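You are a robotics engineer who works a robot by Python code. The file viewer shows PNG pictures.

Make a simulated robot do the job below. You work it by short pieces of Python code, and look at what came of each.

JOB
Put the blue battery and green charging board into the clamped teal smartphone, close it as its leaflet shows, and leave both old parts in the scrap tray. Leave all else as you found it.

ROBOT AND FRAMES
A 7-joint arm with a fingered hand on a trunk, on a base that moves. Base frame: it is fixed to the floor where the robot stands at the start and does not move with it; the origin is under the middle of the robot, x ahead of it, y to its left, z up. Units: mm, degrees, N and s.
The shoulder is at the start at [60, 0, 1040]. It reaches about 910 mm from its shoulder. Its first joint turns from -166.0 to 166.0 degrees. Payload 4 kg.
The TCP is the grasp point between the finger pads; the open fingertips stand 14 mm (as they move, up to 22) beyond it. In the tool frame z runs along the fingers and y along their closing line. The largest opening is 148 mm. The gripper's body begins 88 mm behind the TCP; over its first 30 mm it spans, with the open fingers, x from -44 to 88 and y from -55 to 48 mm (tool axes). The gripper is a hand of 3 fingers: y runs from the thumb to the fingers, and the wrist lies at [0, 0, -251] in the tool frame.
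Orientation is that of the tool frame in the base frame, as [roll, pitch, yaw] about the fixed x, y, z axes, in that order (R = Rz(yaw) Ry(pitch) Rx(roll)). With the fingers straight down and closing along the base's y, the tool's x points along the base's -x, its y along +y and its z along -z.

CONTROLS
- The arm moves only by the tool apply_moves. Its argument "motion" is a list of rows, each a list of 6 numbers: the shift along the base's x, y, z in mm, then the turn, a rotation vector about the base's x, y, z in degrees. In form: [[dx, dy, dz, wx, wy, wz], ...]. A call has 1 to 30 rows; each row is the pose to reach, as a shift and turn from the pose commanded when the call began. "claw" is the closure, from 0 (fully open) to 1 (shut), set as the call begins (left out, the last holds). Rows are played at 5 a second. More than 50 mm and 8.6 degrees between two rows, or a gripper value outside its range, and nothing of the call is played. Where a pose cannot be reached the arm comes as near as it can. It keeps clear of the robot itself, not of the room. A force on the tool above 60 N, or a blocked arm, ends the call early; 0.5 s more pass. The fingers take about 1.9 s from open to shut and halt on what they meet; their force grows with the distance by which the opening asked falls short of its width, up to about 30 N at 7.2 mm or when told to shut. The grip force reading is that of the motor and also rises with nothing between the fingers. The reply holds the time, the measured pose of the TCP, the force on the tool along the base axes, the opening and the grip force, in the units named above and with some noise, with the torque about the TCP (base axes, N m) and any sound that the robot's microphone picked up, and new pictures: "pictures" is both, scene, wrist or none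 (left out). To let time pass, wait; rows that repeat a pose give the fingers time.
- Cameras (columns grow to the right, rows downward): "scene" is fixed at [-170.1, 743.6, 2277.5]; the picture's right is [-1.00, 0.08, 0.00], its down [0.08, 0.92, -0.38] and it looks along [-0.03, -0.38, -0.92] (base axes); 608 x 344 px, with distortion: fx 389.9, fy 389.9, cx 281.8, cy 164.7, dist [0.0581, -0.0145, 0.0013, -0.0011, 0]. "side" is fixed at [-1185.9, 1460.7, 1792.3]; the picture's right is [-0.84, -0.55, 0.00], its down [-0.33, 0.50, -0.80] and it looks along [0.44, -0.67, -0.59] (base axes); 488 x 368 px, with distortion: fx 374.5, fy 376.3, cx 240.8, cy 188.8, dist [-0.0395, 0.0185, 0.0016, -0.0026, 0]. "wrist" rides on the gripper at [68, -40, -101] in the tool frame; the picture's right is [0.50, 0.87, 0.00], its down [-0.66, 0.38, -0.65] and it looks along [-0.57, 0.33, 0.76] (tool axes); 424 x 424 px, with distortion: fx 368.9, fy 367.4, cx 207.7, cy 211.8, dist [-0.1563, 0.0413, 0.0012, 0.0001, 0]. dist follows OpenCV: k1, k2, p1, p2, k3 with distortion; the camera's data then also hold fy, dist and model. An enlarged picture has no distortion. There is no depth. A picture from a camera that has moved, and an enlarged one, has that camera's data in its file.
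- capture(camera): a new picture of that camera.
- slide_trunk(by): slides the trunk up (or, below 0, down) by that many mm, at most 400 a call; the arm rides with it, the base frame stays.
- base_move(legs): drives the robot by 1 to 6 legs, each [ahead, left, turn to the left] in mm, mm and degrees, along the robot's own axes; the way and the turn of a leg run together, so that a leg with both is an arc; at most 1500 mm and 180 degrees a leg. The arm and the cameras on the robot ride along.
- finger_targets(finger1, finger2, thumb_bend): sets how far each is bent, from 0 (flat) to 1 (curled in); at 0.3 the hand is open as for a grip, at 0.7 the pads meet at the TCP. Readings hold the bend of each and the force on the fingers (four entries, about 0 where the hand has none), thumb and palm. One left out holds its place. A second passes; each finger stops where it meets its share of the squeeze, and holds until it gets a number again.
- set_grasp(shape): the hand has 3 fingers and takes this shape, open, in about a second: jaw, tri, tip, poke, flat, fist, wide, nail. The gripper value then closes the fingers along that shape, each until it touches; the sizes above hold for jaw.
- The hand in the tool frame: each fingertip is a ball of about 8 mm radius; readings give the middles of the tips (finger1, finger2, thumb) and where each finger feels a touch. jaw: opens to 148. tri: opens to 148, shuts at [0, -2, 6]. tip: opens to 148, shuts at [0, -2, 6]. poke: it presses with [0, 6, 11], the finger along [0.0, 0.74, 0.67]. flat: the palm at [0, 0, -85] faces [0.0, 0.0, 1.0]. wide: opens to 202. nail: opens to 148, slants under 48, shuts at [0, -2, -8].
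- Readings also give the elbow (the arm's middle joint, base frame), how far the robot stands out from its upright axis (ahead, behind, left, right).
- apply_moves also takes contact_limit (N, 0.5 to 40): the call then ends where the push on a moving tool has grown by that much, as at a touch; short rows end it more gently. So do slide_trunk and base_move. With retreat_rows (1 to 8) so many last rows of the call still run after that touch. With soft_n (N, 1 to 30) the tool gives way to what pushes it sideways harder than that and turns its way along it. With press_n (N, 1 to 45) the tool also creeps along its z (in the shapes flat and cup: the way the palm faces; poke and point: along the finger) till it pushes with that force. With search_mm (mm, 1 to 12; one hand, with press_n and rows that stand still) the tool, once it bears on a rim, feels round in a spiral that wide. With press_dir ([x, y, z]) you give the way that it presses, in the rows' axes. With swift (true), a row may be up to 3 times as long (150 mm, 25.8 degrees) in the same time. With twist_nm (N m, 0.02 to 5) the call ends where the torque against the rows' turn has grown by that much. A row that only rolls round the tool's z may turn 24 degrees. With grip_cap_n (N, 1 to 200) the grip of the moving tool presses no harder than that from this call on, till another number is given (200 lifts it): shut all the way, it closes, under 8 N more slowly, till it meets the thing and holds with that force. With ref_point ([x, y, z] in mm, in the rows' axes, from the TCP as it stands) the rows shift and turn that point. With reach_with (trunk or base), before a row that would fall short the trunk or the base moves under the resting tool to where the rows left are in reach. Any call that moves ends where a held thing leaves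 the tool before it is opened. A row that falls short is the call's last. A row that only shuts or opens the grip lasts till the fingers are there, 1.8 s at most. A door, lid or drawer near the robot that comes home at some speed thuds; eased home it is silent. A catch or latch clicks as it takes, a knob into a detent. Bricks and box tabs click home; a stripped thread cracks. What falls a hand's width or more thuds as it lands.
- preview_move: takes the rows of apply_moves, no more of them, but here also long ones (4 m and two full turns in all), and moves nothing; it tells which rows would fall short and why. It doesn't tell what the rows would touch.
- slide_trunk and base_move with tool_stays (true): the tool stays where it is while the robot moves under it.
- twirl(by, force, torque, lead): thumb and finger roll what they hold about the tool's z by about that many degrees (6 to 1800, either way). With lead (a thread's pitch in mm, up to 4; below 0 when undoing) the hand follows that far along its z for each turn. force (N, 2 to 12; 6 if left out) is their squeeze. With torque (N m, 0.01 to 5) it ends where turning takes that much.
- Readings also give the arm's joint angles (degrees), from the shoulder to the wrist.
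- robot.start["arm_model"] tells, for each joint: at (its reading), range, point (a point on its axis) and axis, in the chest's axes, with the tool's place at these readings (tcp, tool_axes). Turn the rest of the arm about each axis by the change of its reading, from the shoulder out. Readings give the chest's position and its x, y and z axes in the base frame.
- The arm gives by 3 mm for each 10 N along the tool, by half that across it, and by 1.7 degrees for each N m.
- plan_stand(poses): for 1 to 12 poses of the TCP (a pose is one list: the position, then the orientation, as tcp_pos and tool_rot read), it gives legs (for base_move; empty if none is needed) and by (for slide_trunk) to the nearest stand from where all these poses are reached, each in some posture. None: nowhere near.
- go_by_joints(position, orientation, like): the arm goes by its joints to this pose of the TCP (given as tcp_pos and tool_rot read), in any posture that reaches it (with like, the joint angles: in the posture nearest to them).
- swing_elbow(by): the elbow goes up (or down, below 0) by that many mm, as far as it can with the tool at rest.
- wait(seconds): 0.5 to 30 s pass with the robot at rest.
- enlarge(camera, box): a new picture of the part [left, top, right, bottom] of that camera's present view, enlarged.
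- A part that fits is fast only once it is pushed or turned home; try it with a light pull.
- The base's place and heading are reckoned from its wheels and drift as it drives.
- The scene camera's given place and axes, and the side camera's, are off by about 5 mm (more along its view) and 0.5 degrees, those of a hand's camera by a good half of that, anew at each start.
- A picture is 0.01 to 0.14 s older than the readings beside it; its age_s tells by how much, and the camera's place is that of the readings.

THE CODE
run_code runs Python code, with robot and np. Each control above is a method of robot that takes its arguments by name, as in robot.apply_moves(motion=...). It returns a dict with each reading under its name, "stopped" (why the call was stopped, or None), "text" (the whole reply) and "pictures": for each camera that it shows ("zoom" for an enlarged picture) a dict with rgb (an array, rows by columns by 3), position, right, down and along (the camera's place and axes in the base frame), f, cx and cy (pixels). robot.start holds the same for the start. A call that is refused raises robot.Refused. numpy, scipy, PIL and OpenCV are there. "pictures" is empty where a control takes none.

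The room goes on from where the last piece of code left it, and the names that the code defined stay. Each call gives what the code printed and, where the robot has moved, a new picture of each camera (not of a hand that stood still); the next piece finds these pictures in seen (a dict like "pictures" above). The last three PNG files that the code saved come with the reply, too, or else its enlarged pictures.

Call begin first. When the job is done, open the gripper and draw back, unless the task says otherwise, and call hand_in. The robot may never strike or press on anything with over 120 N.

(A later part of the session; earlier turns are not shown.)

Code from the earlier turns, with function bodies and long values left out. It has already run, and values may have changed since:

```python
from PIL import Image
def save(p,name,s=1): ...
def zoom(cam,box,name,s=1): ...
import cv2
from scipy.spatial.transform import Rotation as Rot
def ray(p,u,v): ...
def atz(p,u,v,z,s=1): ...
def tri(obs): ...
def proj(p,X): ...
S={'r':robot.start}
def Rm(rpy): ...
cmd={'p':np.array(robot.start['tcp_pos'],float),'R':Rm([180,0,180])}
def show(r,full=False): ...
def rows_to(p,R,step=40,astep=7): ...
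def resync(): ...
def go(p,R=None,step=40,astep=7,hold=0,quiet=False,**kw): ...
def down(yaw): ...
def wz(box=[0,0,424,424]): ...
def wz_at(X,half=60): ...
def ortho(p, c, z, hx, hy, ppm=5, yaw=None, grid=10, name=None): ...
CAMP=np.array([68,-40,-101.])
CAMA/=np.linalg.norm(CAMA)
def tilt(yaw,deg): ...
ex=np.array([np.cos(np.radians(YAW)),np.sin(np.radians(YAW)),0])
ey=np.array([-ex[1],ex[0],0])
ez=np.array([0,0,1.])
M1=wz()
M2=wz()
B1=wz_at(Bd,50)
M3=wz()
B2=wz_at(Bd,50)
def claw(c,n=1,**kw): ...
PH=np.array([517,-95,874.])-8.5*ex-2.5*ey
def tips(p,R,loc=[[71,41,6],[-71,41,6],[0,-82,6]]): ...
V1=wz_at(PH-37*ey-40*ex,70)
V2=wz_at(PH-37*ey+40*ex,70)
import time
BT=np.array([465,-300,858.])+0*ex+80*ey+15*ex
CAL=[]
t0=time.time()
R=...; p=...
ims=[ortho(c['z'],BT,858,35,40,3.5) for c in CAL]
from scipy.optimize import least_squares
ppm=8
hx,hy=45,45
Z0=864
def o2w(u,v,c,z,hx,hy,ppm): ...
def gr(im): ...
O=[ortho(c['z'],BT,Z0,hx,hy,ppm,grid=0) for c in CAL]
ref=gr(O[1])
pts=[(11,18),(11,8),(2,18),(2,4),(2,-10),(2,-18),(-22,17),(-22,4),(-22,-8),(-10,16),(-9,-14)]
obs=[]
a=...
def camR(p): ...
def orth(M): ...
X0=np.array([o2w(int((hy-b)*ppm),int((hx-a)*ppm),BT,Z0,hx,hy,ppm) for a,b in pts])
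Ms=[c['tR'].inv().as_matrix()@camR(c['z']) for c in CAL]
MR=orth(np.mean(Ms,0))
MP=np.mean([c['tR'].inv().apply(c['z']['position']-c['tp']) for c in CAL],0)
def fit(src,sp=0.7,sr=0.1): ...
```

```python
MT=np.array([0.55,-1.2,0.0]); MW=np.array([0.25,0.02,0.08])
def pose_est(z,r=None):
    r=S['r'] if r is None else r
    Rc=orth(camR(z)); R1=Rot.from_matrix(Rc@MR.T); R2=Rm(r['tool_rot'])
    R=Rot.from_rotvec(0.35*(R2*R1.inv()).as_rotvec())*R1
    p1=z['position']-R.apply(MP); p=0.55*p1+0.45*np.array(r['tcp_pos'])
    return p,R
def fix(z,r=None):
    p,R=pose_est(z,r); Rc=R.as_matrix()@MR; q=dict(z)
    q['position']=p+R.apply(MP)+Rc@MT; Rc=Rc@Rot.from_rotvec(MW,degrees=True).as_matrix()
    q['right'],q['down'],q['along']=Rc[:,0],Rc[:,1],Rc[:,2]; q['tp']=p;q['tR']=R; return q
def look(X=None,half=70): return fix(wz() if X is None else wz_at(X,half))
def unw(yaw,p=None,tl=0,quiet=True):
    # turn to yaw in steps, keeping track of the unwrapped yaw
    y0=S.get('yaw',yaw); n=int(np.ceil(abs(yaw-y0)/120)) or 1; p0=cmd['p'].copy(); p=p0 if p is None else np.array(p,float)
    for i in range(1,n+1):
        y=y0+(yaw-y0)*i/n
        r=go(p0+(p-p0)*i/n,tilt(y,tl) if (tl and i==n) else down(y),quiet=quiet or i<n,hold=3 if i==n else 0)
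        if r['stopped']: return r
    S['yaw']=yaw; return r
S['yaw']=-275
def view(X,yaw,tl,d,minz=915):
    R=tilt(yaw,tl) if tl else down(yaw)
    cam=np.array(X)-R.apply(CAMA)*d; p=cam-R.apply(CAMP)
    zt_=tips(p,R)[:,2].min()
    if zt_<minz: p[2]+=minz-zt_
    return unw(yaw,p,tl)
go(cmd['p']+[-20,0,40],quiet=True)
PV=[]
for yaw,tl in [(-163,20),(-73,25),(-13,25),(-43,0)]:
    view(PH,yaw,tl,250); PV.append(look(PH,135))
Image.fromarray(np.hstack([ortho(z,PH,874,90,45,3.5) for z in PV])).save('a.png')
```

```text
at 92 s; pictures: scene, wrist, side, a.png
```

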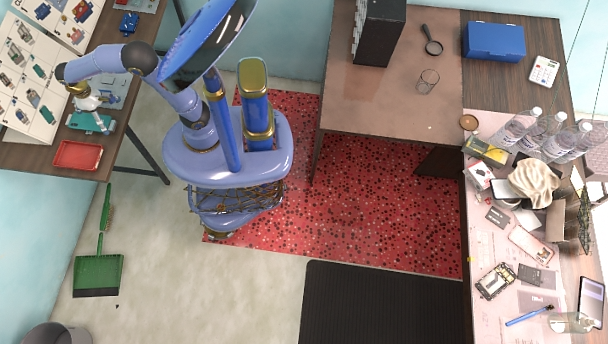

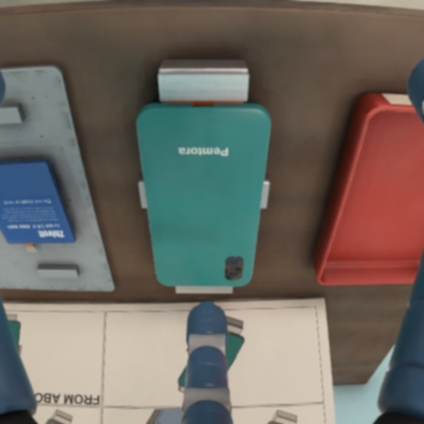

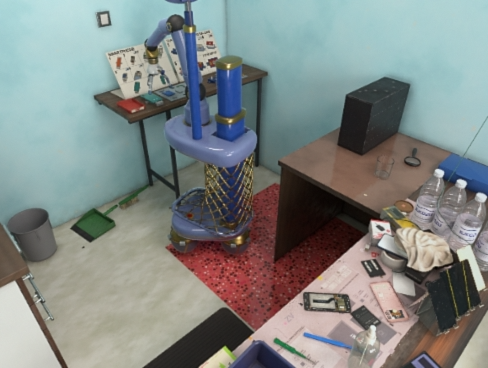

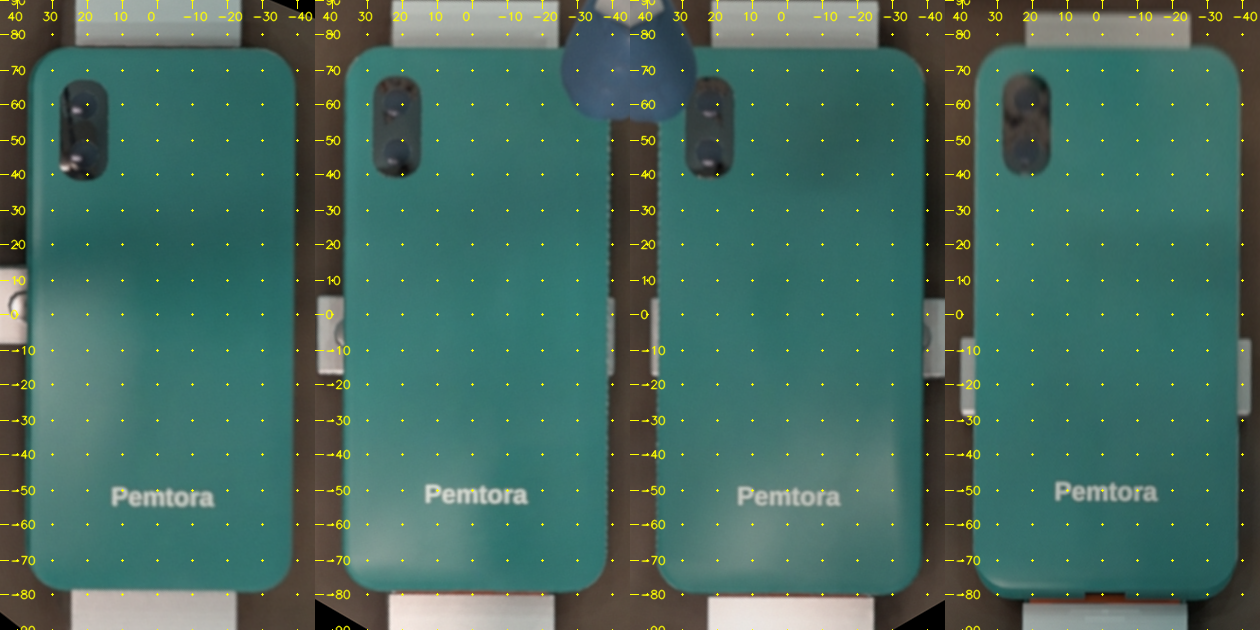

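```python
O_=PH-1.5*ex-1.0*ey; O_[2]=0
YAW=-13.3
ex=np.array([np.cos(np.radians(YAW)),np.sin(np.radians(YAW)),0]);ey=np.array([-ex[1],ex[0],0])
def W(x,y,z): return O_+x*ex+y*ey+z*ez
def Lc(P): P=np.array(P)-O_; return np.stack([P@ex,P@ey,P@ez],-1)
print(O_)
def here(r=None):
    r=robot.capture(camera='wrist'); p,R=pose_est(r['pictures']['wrist']); return p,R
def rep(tag=''):
    p,R=here(); r=S['r']
    print(tag,'L',Lc(p),'cmdL',Lc(cmd['p']),'rot err',(R*cmd['R'].inv()).as_rotvec(degrees=True),'F',r.get('mean force',r['contact_force']),'T',r['wrist_torque'],'gap',r['finger_gap'],'grip',r['grip_force'],'ff',r['finger forces'],'tips',r['fingertips'], ('STOP '+r['stopped']) if r['stopped'] else '')
    for k in r:
        if k not in robot.start and k not in('mean force',"joints allow a turn about the tool's z of"): print('   ',k,r[k])
    return p
def show(r,full=False):
    S['r']=r
    if full: print(r['text'])
    else: rep()
    return r
unw(YAW,W(0,0,915))
claw(0.88,3)
r=go(W(0,0,895),hold=3)
r=go(W(0,0,885),step=1,contact_limit=2); print(r['text'])
r=robot.wait(seconds=1);show(r)
```

```text
[506.47 -96.16   0.  ]
 L [  0.99   1.87 894.54] cmdL [  0.   0. 895.] rot err [ 0.11 -0.06 -0.  ] F [0.13, 0.02, 0.07] T [0.02, 0.04, 0.04] gap 18.5 grip 0.1 ff [0.0, 0.1, 0.0, 0.0, 0.0, 0.0] tips [[14.0, 8.1, 6.8], [-15.1, 8.1, 5.8], [0.3, -16.6, 5.7]] 
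 L [ -0.03   1.81 891.68] cmdL [  0.   0. 895.] rot err [ 0.06  0.05 -0.04] F [0.2, 0.6, 1.6] T [0.0, -0.02, -0.01] gap 18.5 grip 0.1 ff [0.1, 0.1, 0.0, 0.0, 0.9, 0.0] tips [[14.0, 8.1, 6.8], [-15.1, 8.1, 5.8], [0.3, -16.6, 5.7]] STOP stopped in row 5: the force on the tool changed by as much as was asked; the commanded pose now lies on the row's line, as far along as the tool got
    touch [None, None, [0.3, -18.2, 15.1]]
    stopped in row 5 the force on the tool changed by as much as was asked; the commanded pose now lies on the row's line, as far along as the tool got
time_s: 100.1
tcp_pos: [507.5, -94.7, 890.4]
tool_rot: [179.9, 0.0, 166.7]
contact_force: [0.2, 0.6, 1.6]
wrist_torque: [0.0, -0.02, -0.01]
finger_gap: 18.5
grip_force: 0.1
shape: jaw
bend: [0.66, 0.65, 0.65]
finger forces: [0.1, 0.1, 0.0, 0.0, 0.9, 0.0]
fingertips: [[14.0, 8.1, 6.8], [-15.1, 8.1, 5.8], [0.3, -16.6, 5.7]]
touch: [-, -, [0.3, -18.2, 15.1]]
joint angles: [-1.9, 28.0, -17.8, 103.1, 10.8, 50.5, -97.5]
elbow: [250.0, -2.4, 1317.6]
joints allow a turn about the tool's z of: [310.0, -130.0]
trunk travel left (down, up): [-475.0, 115.0]
robot x, y, heading: [-1.5, 2.0, -0.0]
stands out: [566.0, 285.0, 303.0, 261.0]
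chest position: [-0.3, 0.6, 1040.3]
chest axes: [[1.0, 0.0, 0.0], [0.0, 1.0, 0.0], [0.0, 0.0, 1.0]]
stopped in row 5: the force on the tool changed by as much as was asked; the commanded pose now lies on the row's line, as far along as the tool got
 L [ -0.03   1.82 891.68] cmdL [  0.67   1.66 890.4 ] rot err [-0.03  0.08 -0.04] F [-0.03, -0.09, 0.75] T [0.0, -0.01, 0.0] gap 18.5 grip 0.1 ff [0.0, 0.0, 0.0, 0.1, 0.7, 0.0] tips [[14.0, 8.1, 6.8], [-15.1, 8.1, 5.8], [0.3, -16.6, 5.7]] 
    touch [None, None, [0.0, -17.9, 15.0]]
at 101 s; pictures: scene, wrist, side
```

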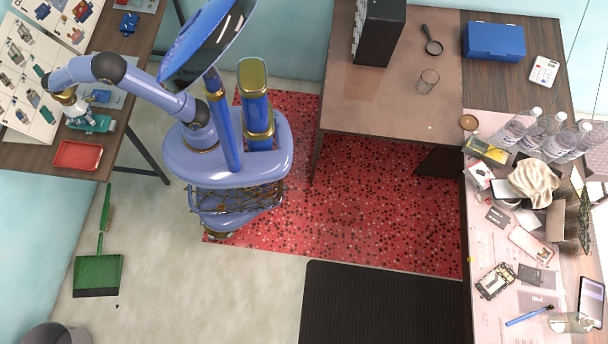

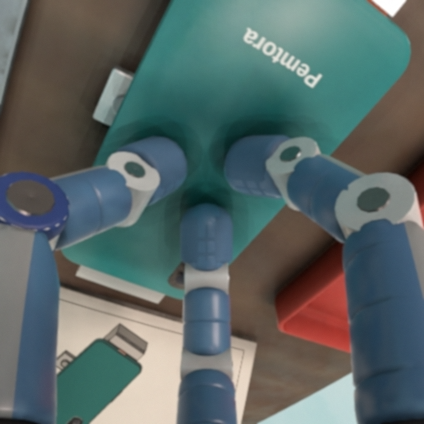

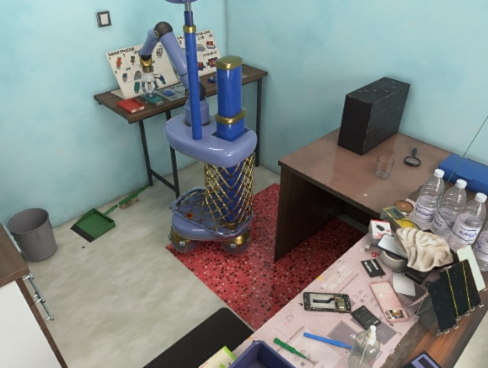

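```python
def go(p,R=None,step=40,astep=7,hold=0,quiet=False,**kw):
    R=cmd['R'] if R is None else R
    while True:
        rows=rows_to(p,R,step,astep)
        last=len(rows)+hold<=30
        rows=rows+[rows[-1]]*hold if last else rows[:min(30,len(rows)-1)]
        guard=('contact_limit' in kw) or ('press_n' in kw)
        if guard: p0,R0=here()
        r=robot.apply_moves(motion=[[float(x) for x in q] for q in rows],**kw); S['r']=r
        if r['stopped'] or 'press_n' in kw:
            if guard:
                p1,_=here(); d=np.array(rows[-1][:3]); n=np.linalg.norm(d)
                if 'press_n' in kw or n<1e-6: cmd['p']=cmd['p']+(p1-p0)
                else:
                    t=np.clip((p1-p0)@d/n/n,-1,1); cmd['p']=cmd['p']+d*t; cmd['R']=Rot.from_rotvec(np.array(rows[-1][3:])*t,degrees=True)*cmd['R']
            else: resync()
            rep(); return r
        cmd['p']=cmd['p']+np.array(rows[-1][:3]); cmd['R']=Rot.from_rotvec(rows[-1][3:],degrees=True)*cmd['R']
        if last: break
    if not quiet: rep()
    return r
def rel(dx=0,dy=0,dz=0,dyaw=0,**kw):
    return go(cmd['p']+dx*ex+dy*ey+dz*ez,Rot.from_euler('z',dyaw,degrees=True)*cmd['R'],**kw)
def goL(x,y,z,tol=0.6,it=2,**kw):
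    # go to a measured pose in the phone frame
    t=W(x,y,z); p,_=here()
    r=go(cmd['p']+(t-p),hold=2,quiet=True,**kw)
    for i in range(it):
        if r['stopped']: return r
        p,_=here()
        if np.abs(t-p).max()<tol: break
        r=go(cmd['p']+(t-p)*0.8,hold=2,quiet=True,**kw)
    rep(); return r
def gap2c(g): return float(np.clip(1-g/148.,0,1))
cmd['R']=down(YAW)
rel(dz=12,quiet=True)
claw(0.05,2)
goL(0,15.5,900)
goL(0,15.5,877,contact_limit=4,step=4)
save(look(),'a.png',2)
```

```text
L [ -1.23  14.77 900.72] cmdL [  0.89  15.44 899.08] rot err [ 0.11 -0.03  0.06] F [0.03, -0.12, 0.57] T [-0.01, 0.04, 0.02] gap 142.1 grip 0.0 ff [0.0, 0.1, 0.1, 0.1, 0.0, 0.1] tips [[67.3, 38.6, 6.3], [-68.6, 39.2, 6.0], [-0.1, -79.7, 6.1]] 
 L [ -0.01  15.31 875.14] cmdL [ -0.69  15.56 875.34] rot err [ 0.14 -0.02  0.02] F [-0.17, -0.13, -0.04] T [-0.01, 0.02, 0.0] gap 142.1 grip 0.1 ff [0.0, 0.0, 0.0, 0.1, 0.0, 0.1] tips [[67.3, 38.6, 6.3], [-68.6, 39.2, 6.0], [-0.1, -79.7, 6.1]]
at 109 s; pictures: scene, wrist, side, a.png
```

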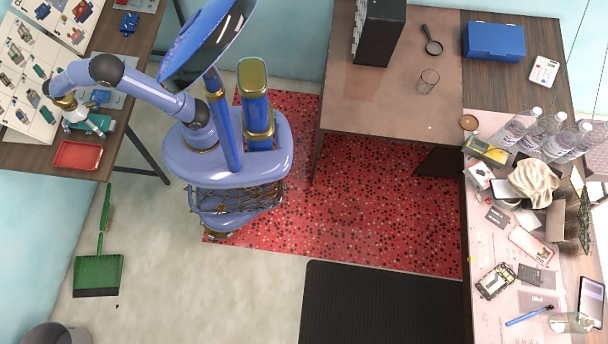

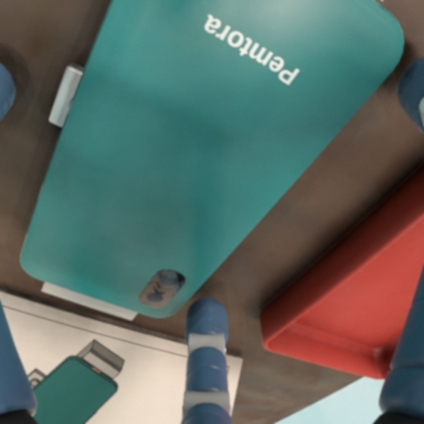

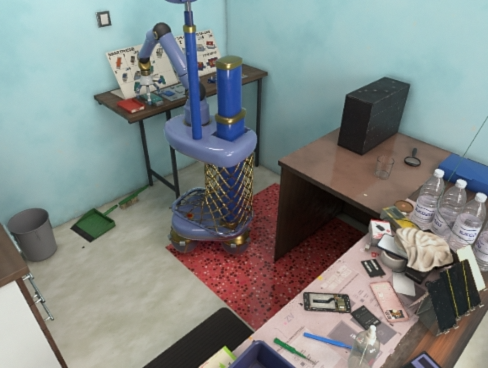

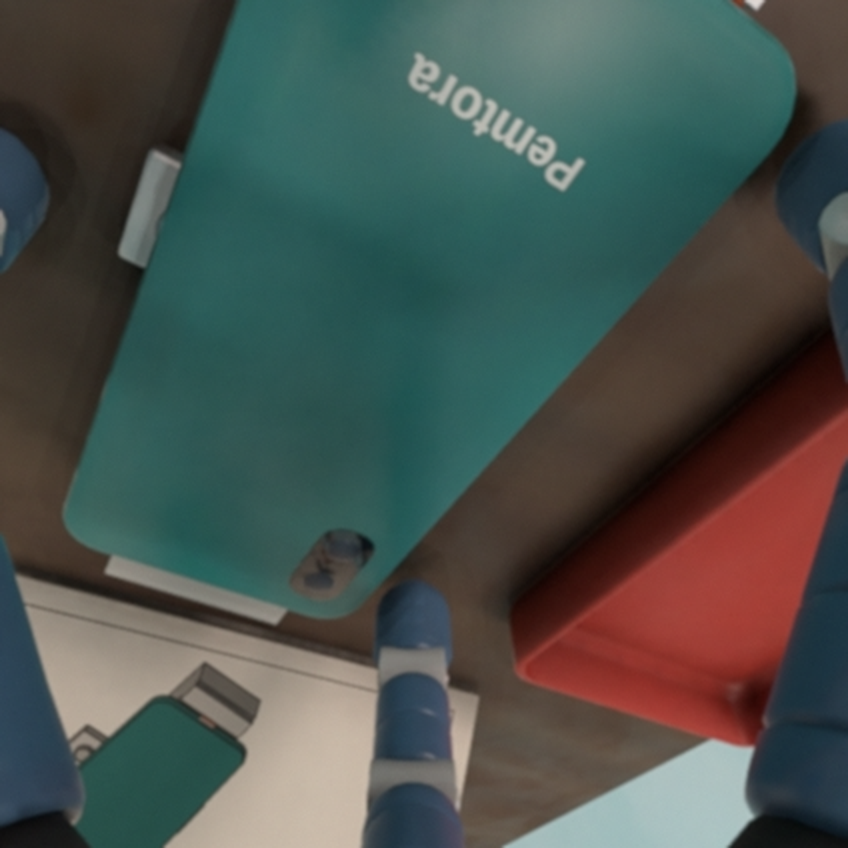

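```python
rel(dz=1,hold=1,quiet=True)
r=claw(gap2c(116),3); rep()
r=claw(1,5,grip_cap_n=12); rep()
r=robot.wait(seconds=1); show(r)
```

```text
L [ -0.25  14.8  876.59] cmdL [ -0.69  15.56 876.34] rot err [ 0.13 -0.05 -0.01] F [-0.03, -0.1, -0.06] T [0.01, 0.0, 0.0] gap 113.4 grip 0.0 ff [0.0, 0.0, 0.0, 0.0, 0.0, 0.1] tips [[57.1, 33.1, 5.6], [-56.3, 33.4, 6.3], [0.0, -66.3, 5.8]] 
 L [ -0.5   15.45 876.59] cmdL [ -0.69  15.56 876.34] rot err [ 0.18 -0.01 -0.11] F [-0.26, 1.56, 0.04] T [0.05, 0.04, -0.05] gap 96.9 grip 12.2 ff [3.8, 2.4, 0.1, 0.1, 4.4, 0.1] tips [[45.8, 28.6, 6.1], [-46.5, 28.8, 6.1], [0.0, -58.9, 6.1]] 
    touch [[45.9, 22.8, 6.2], [-46.7, 22.2, 6.3], [0.2, -52.7, 5.7]]
 L [  0.14  15.48 876.5 ] cmdL [ -0.69  15.56 876.34] rot err [ 0.08 -0.06 -0.15] F [-0.14, 2.82, -0.1] T [-0.03, 0.01, -0.1] gap 87.5 grip 12.0 ff [10.7, 8.5, 0.1, 0.0, 15.8, 0.0] tips [[38.8, 26.6, 4.3], [-40.3, 26.9, 6.2], [0.0, -58.9, 6.1]] 
    touch [[38.2, 22.4, 4.6], [-40.3, 22.3, 6.1], [-0.1, -53.8, 6.1]]
at 114 s; pictures: scene, wrist, side
```

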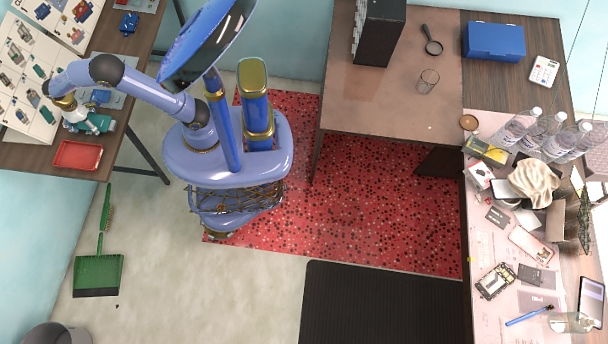

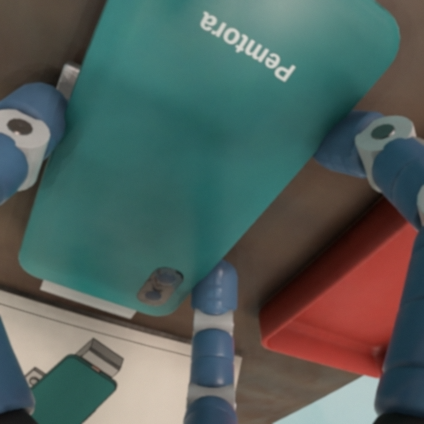

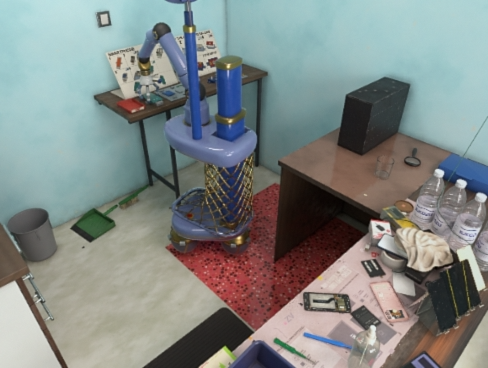

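```python
for i in range(6):
    r=rel(dz=1.5,step=0.75,hold=2,contact_limit=20)
    if r['stopped']: break
    if r['mean force'][2]<-18: break
```

```text
L [ -0.56  16.33 877.8 ] cmdL [ -0.69  15.56 877.84] rot err [ 0.21 -0.01 -0.1 ] F [0.09, 5.42, -3.08] T [0.06, -0.04, -0.08] gap 87.9 grip 12.2 ff [11.5, 9.3, 0.0, 0.1, 15.4, 0.0] tips [[38.1, 27.1, 6.6], [-41.5, 27.1, 6.6], [0.0, -58.9, 6.1]] 
    touch [[37.4, 21.1, 6.1], [-42.0, 20.6, 6.0], [0.1, -54.0, 6.4]]
 L [ -0.89  16.31 877.88] cmdL [ -0.69  15.56 879.34] rot err [ 0.22 -0.06 -0.03] F [2.09, 5.59, -3.47] T [0.02, -0.03, -0.05] gap 87.9 grip 12.3 ff [11.8, 9.3, 0.0, 0.1, 15.3, 0.0] tips [[38.1, 27.1, 6.6], [-41.5, 27.1, 6.6], [0.0, -58.9, 6.1]] 
    touch [[37.9, 21.2, 5.4], [-41.2, 20.8, 6.1], [-0.3, -53.9, 6.8]]
 L [  0.3   16.53 878.31] cmdL [ -0.69  15.56 880.84] rot err [ 0.26 -0.04 -0.05] F [2.87, 5.33, -8.2] T [0.09, -0.11, -0.04] gap 87.9 grip 11.8 ff [12.1, 9.2, 0.0, 0.1, 15.6, 0.1] tips [[38.1, 27.1, 6.6], [-41.5, 27.1, 6.6], [0.0, -58.9, 6.1]] 
    touch [[37.3, 20.4, 5.9], [-41.3, 20.4, 5.9], [0.6, -54.1, 5.7]]
 L [  0.62  16.59 878.75] cmdL [ -0.69  15.56 882.34] rot err [ 0.31  0.06 -0.06] F [1.46, 4.51, -11.19] T [0.16, -0.04, -0.08] gap 87.9 grip 12.0 ff [11.6, 9.4, 0.0, 0.1, 15.8, 0.0] tips [[38.1, 27.1, 6.6], [-41.5, 27.1, 6.6], [0.0, -58.9, 6.1]] 
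    touch [[37.7, 21.6, 6.0], [-40.6, 21.4, 6.5], [0.9, -54.3, 6.5]]
 L [ -0.12  15.53 879.01] cmdL [ -0.69  15.56 883.84] rot err [ 0.37  0.13 -0.03] F [1.26, 5.1, -14.15] T [0.15, -0.11, -0.08] gap 87.9 grip 11.9 ff [11.6, 9.4, 0.1, 0.1, 15.9, 0.1] tips [[38.1, 27.1, 6.6], [-41.5, 27.1, 6.6], [0.0, -58.9, 6.1]] 
    touch [[38.3, 20.7, 5.3], [-40.9, 21.1, 5.1], [-0.1, -54.1, 5.8]]
 L [  0.16  13.99 886.09] cmdL [ -0.69  15.56 885.34] rot err [ 0.09 -0.04 -0.12] F [0.11, 1.19, -0.92] T [0.02, -0.01, -0.03] gap 86.6 grip 11.1 ff [9.9, 8.1, 0.1, 0.1, 17.2, 0.0] tips [[37.6, 25.5, 5.3], [-41.3, 25.9, 5.7], [-0.2, -60.1, 4.8]] 
    touch [[37.8, 19.7, 6.1], [-41.1, 20.2, 6.1], [0.4, -56.4, 4.0]]
    heard pop
at 120 s; pictures: scene, wrist, side
```

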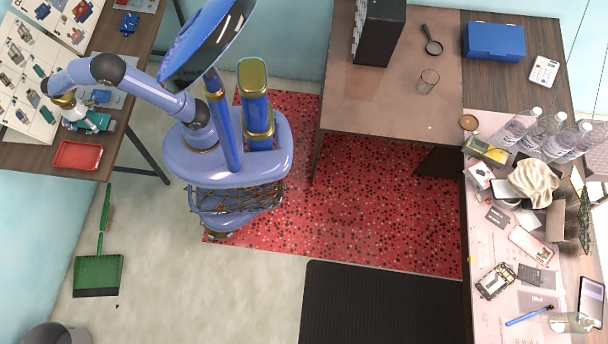

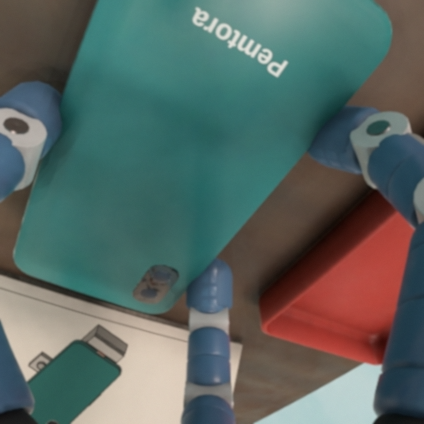

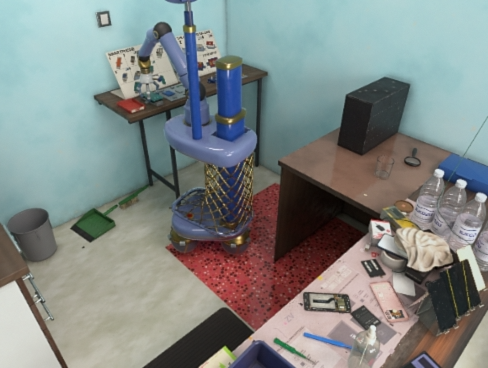

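```python
rel(dz=10,step=2,quiet=True); rel(dz=50,step=10,hold=2)
def fixm(z):
    q=dict(z); Rc=orth(camR(z)); q['position']=z['position']+Rc@MT; Rc=Rc@Rot.from_rotvec(MW,degrees=True).as_matrix(); q['right'],q['down'],q['along']=Rc[:,0],Rc[:,1],Rc[:,2]; return q
def top(p,x0,x1,y0,y1,z,ppm=5,grid=10,name=None,gain=1.0,dots=True):
    H=int((x1-x0)*ppm);Wd=int((y1-y0)*ppm)
    a=x1-(np.arange(H)+.5)/ppm; b=y1-(np.arange(Wd)+.5)/ppm
    X=O_+z*ez+a[:,None,None]*ex+b[None,:,None]*ey
    uv=proj(p,X.reshape(-1,3)).reshape(H,Wd,2).astype(np.float32)
    im=cv2.remap(p['rgb'],uv[...,0],uv[...,1],cv2.INTER_CUBIC)
    if gain!=1: im=(255*(im/255.)**(1/gain)).astype(np.uint8)
    if grid:
        xs=np.arange(np.ceil(x0/grid)*grid,x1+.01,grid); ys=np.arange(np.ceil(y0/grid)*grid,y1+.01,grid)
        for t in xs:
            v=int(round((x1-t)*ppm-.5)); cv2.line(im,(0,v),(6,v),(255,255,0),1); cv2.putText(im,str(int(t)),(8,v+4),0,0.36,(255,255,0),1,cv2.LINE_AA)
            if dots:
                for t2 in ys: cv2.circle(im,(int(round((y1-t2)*ppm-.5)),v),1,(255,255,0),-1)
        for t in ys:
            u=int(round((y1-t)*ppm-.5)); cv2.line(im,(u,0),(u,6),(255,255,0),1); cv2.putText(im,str(int(t)),(u-12,18),0,0.36,(255,255,0),1,cv2.LINE_AA)
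    if name: Image.fromarray(im).save(name)
    return im
for n,a,b in [('ped corner',(487,189),(490,310)),('dot',(574,178),(571,246)),('dot2',(318,621),(311,606)),('b1',(268,198),(261,267)),('b2',(163,386),(157,422)),('b3',(677,665),(655,645)),('b4',(788,487),(770,507))]:
    X,e=tri([(fixm(B1),*a,2),(fixm(B2),*b,2)]); print(n,Lc(X),e)
Image.fromarray(np.hstack([top(fixm(M2),-110,130,-360,-200,857,3.5,gain=1.4),top(fixm(M3),-110,130,-360,-200,857,3.5,gain=1.4)])).save('a.png')
top(fixm(M1),-110,130,-300,-60,857,3.5,name='b.png',gain=1.4)
```

```text
L [ -1.38  14.01 944.92] cmdL [ -0.69  15.56 945.34] rot err [ 0.07  0.03 -0.02] F [0.05, 0.34, -0.32] T [0.05, -0.02, 0.0] gap 81.1 grip 12.0 ff [12.3, 6.2, 0.1, 0.0, 14.5, 0.1] tips [[33.4, 26.2, 6.4], [-34.4, 23.9, 6.0], [0.1, -57.4, 5.7]] 
    touch [[35.2, 22.2, 15.2], [-35.9, 20.1, 14.9], [-0.1, -51.7, 6.2]]
ped corner [  58.42 -280.14  864.27] [0.42, 0.42]
dot [  56.76 -273.74  853.04] [0.31, 0.31]
dot2 [ 101.4  -273.88  853.5 ] [0.44, 0.44]
b1 [  70.51 -294.73  854.09] [0.4, 0.4]
b2 [  89.24 -294.9   853.87] [0.5, 0.5]
b3 [  89.22 -245.53  854.55] [0.35, 0.35]
b4 [  70.74 -245.36  854.35] [0.34, 0.34]
at 123 s; pictures: scene, wrist, side, a.png, b.png
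```

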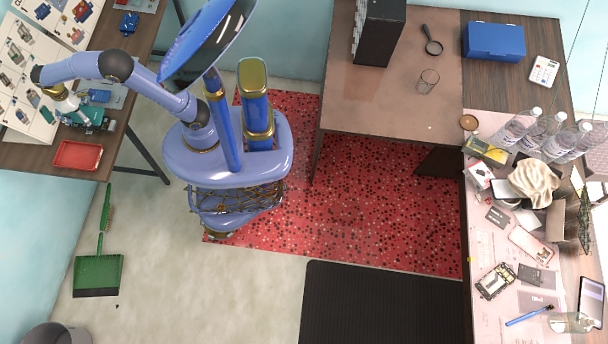

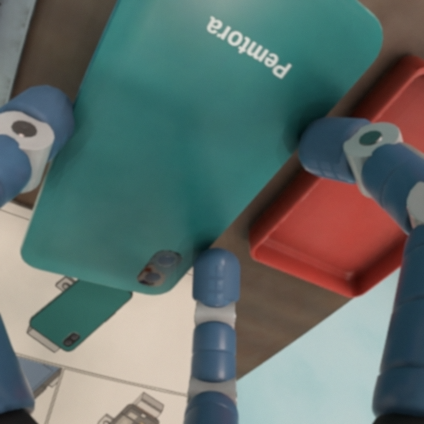

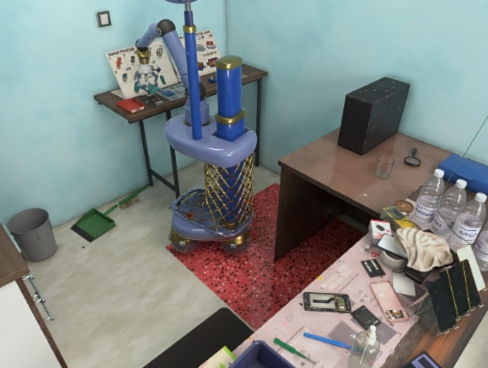

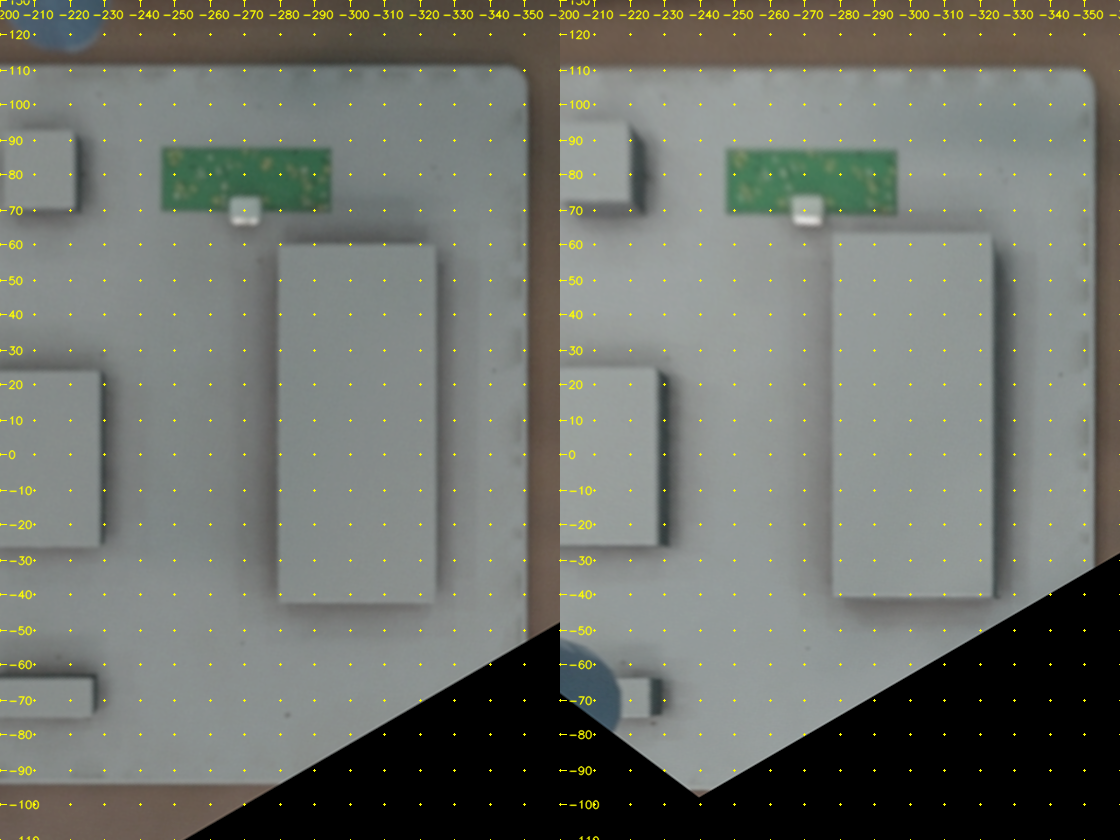

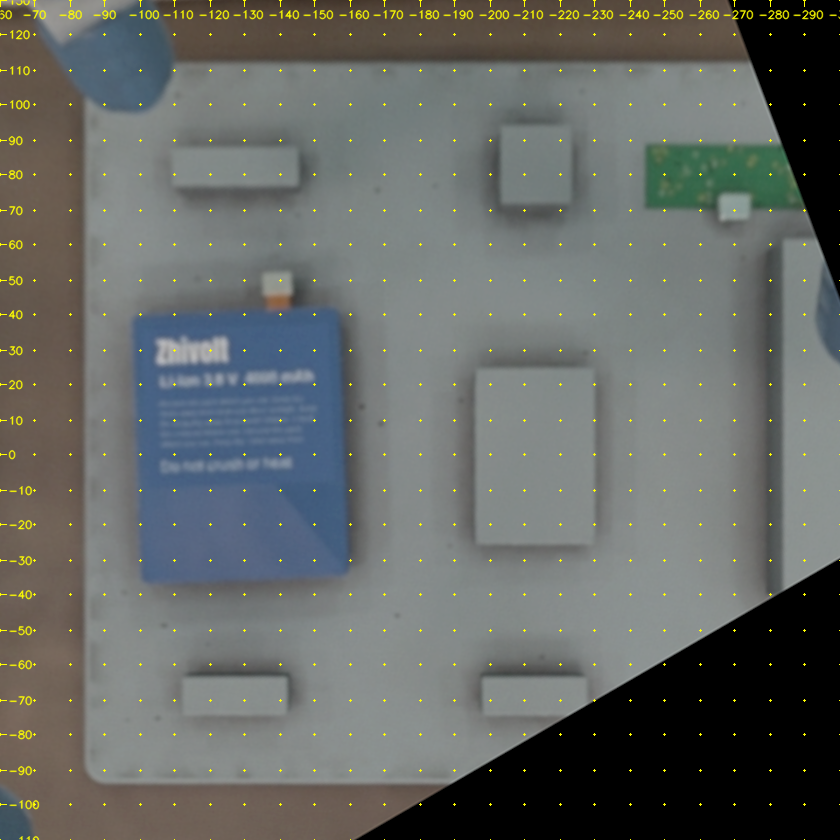

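```python
def zoomX(cam,X,half,name=None,s=2):
    p=robot.start['pictures'][cam]; u,v=proj(p,X)[0]; H,Wd=p['rgb'].shape[:2]; hv=half*H/Wd
    z=robot.enlarge(camera=cam,box=[int(max(0,u-half)),int(max(0,v-hv)),int(u+half),int(v+hv)])['pictures']['zoom']
    if name: save(z,name,s)
    return z
zoomX('scene',W(0,0,915),45,'a.png'); zoomX('side',W(0,0,915),35,'b.png')
save(look(),'c.png',2)
```

```text
at 123 s; pictures: a.png, b.png, c.png
```

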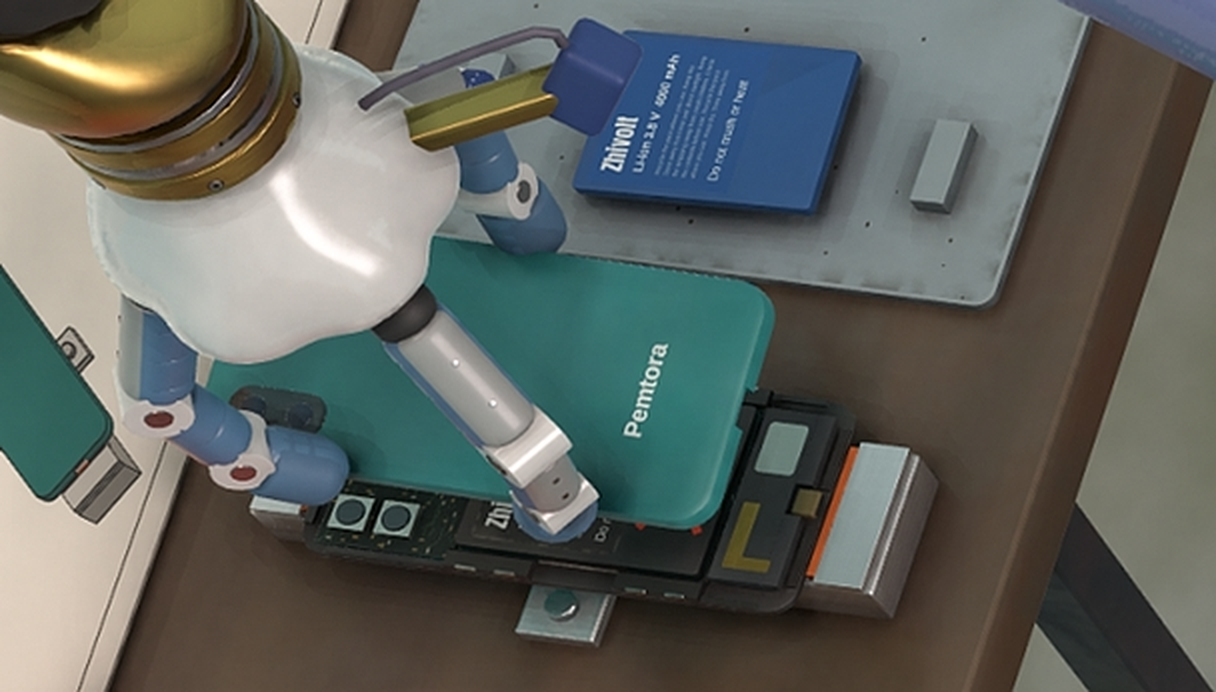

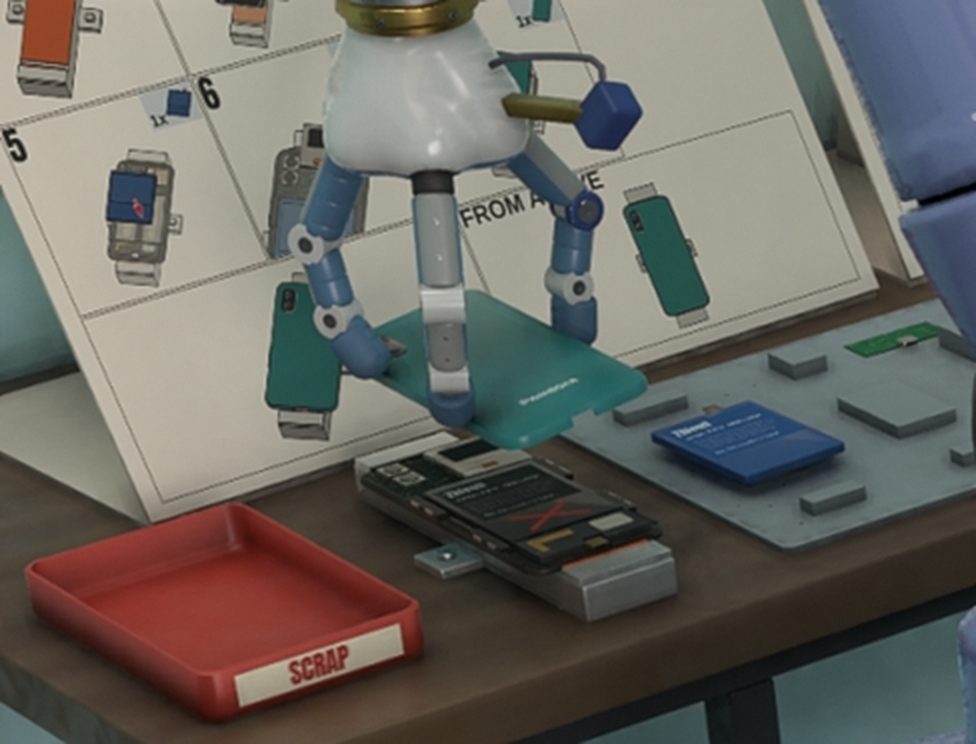

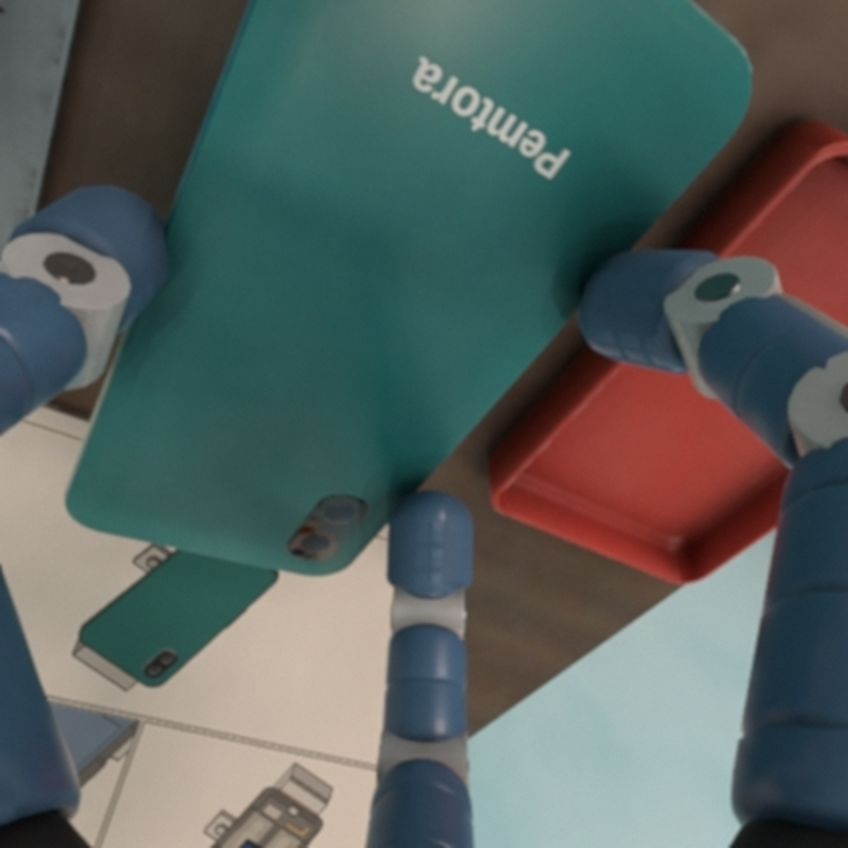

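```python
rel(dx=1,dz=-42,step=12,quiet=True)
r=rel(dz=-16,step=2,contact_limit=2.5)
zoomX('side',W(0,0,885),30,'b.png')
save(look(),'c.png',2)
```

```text
L [  1.35  16.31 892.66] cmdL [  0.31  15.56 891.8 ] rot err [ 0.08 -0.08  0.  ] F [-0.8, 0.3, 0.8] T [0.03, -0.02, 0.02] gap 81.8 grip 12.4 ff [13.7, 7.3, 0.0, 0.0, 15.8, 0.0] tips [[34.0, 25.2, 5.2], [-33.6, 23.3, 5.0], [-0.4, -58.4, 4.8]] STOP stopped in row 8: the force on the tool changed by as much as was asked; the commanded pose now lies on the row's line, as far along as the tool got
    touch [[35.4, 21.6, 13.6], [-36.6, 20.0, 13.5], [-0.1, -53.8, 6.1]]
    stopped in row 8 the force on the tool changed by as much as was asked; the commanded pose now lies on the row's line, as far along as the tool got
at 126 s; pictures: scene, wrist, side, b.png, c.png
```

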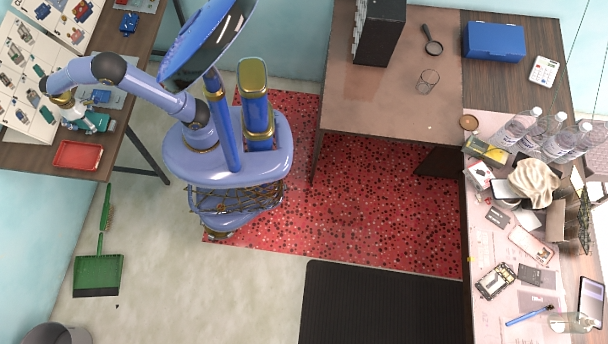

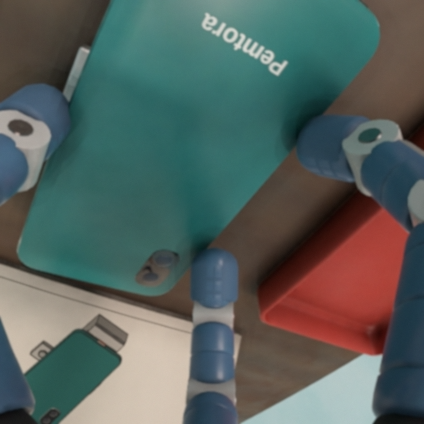

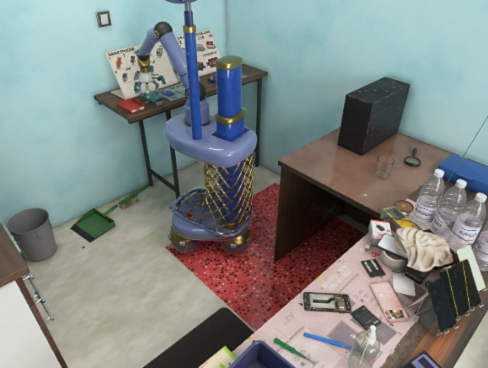

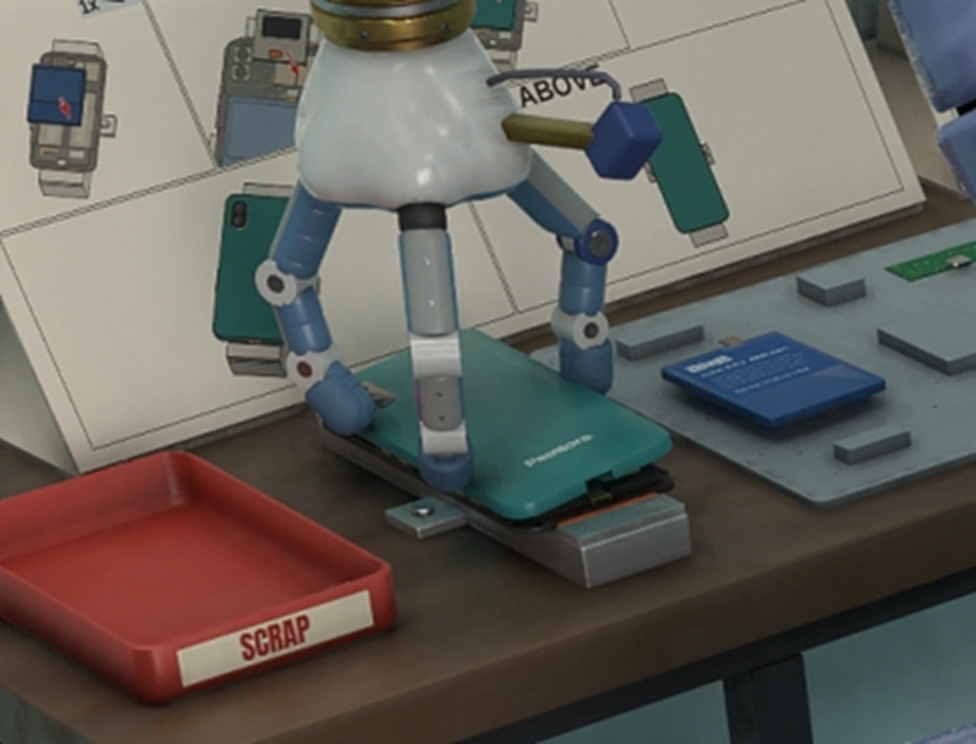

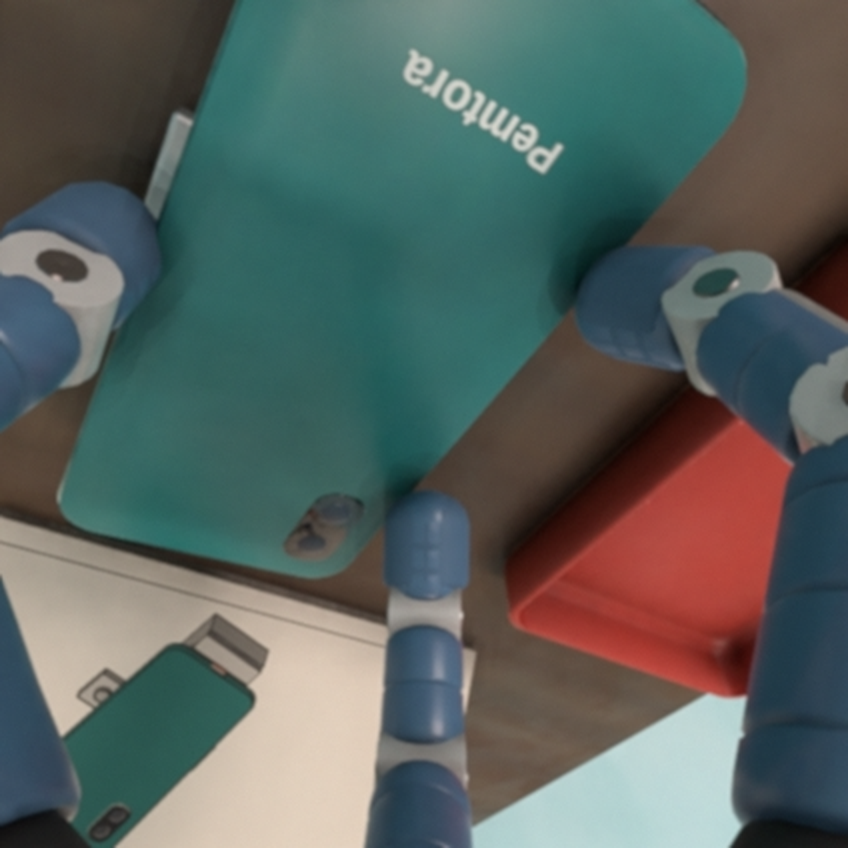

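```python
r=claw(gap2c(135),4); rep()
rel(dz=25,hold=2)
z=look(); top(z,-90,90,-50,50,880,5,name='a.png')
zoomX('side',W(0,0,875),25,'b.png')
```

```text
L [  0.88  14.54 893.41] cmdL [  0.31  15.56 891.8 ] rot err [ 0.11 -0.06  0.02] F [-0.16, -0.03, 0.25] T [0.0, 0.02, 0.0] gap 135.0 grip 0.2 ff [0.0, 0.0, 0.1, 0.0, 0.0, 0.1] tips [[64.8, 38.6, 5.4], [-64.7, 38.1, 5.8], [0.2, -77.1, 5.9]] 
 L [  0.3   14.7  917.82] cmdL [  0.31  15.56 916.8 ] rot err [ 0.08 -0.05  0.03] F [-0.46, 0.1, 0.67] T [0.02, 0.02, -0.02] gap 135.0 grip 0.1 ff [0.1, 0.1, 0.1, 0.0, 0.0, 0.0] tips [[64.8, 38.6, 5.4], [-64.7, 38.1, 5.8], [0.2, -77.1, 5.9]]
at 129 s; pictures: scene, wrist, side, a.png, b.png
```

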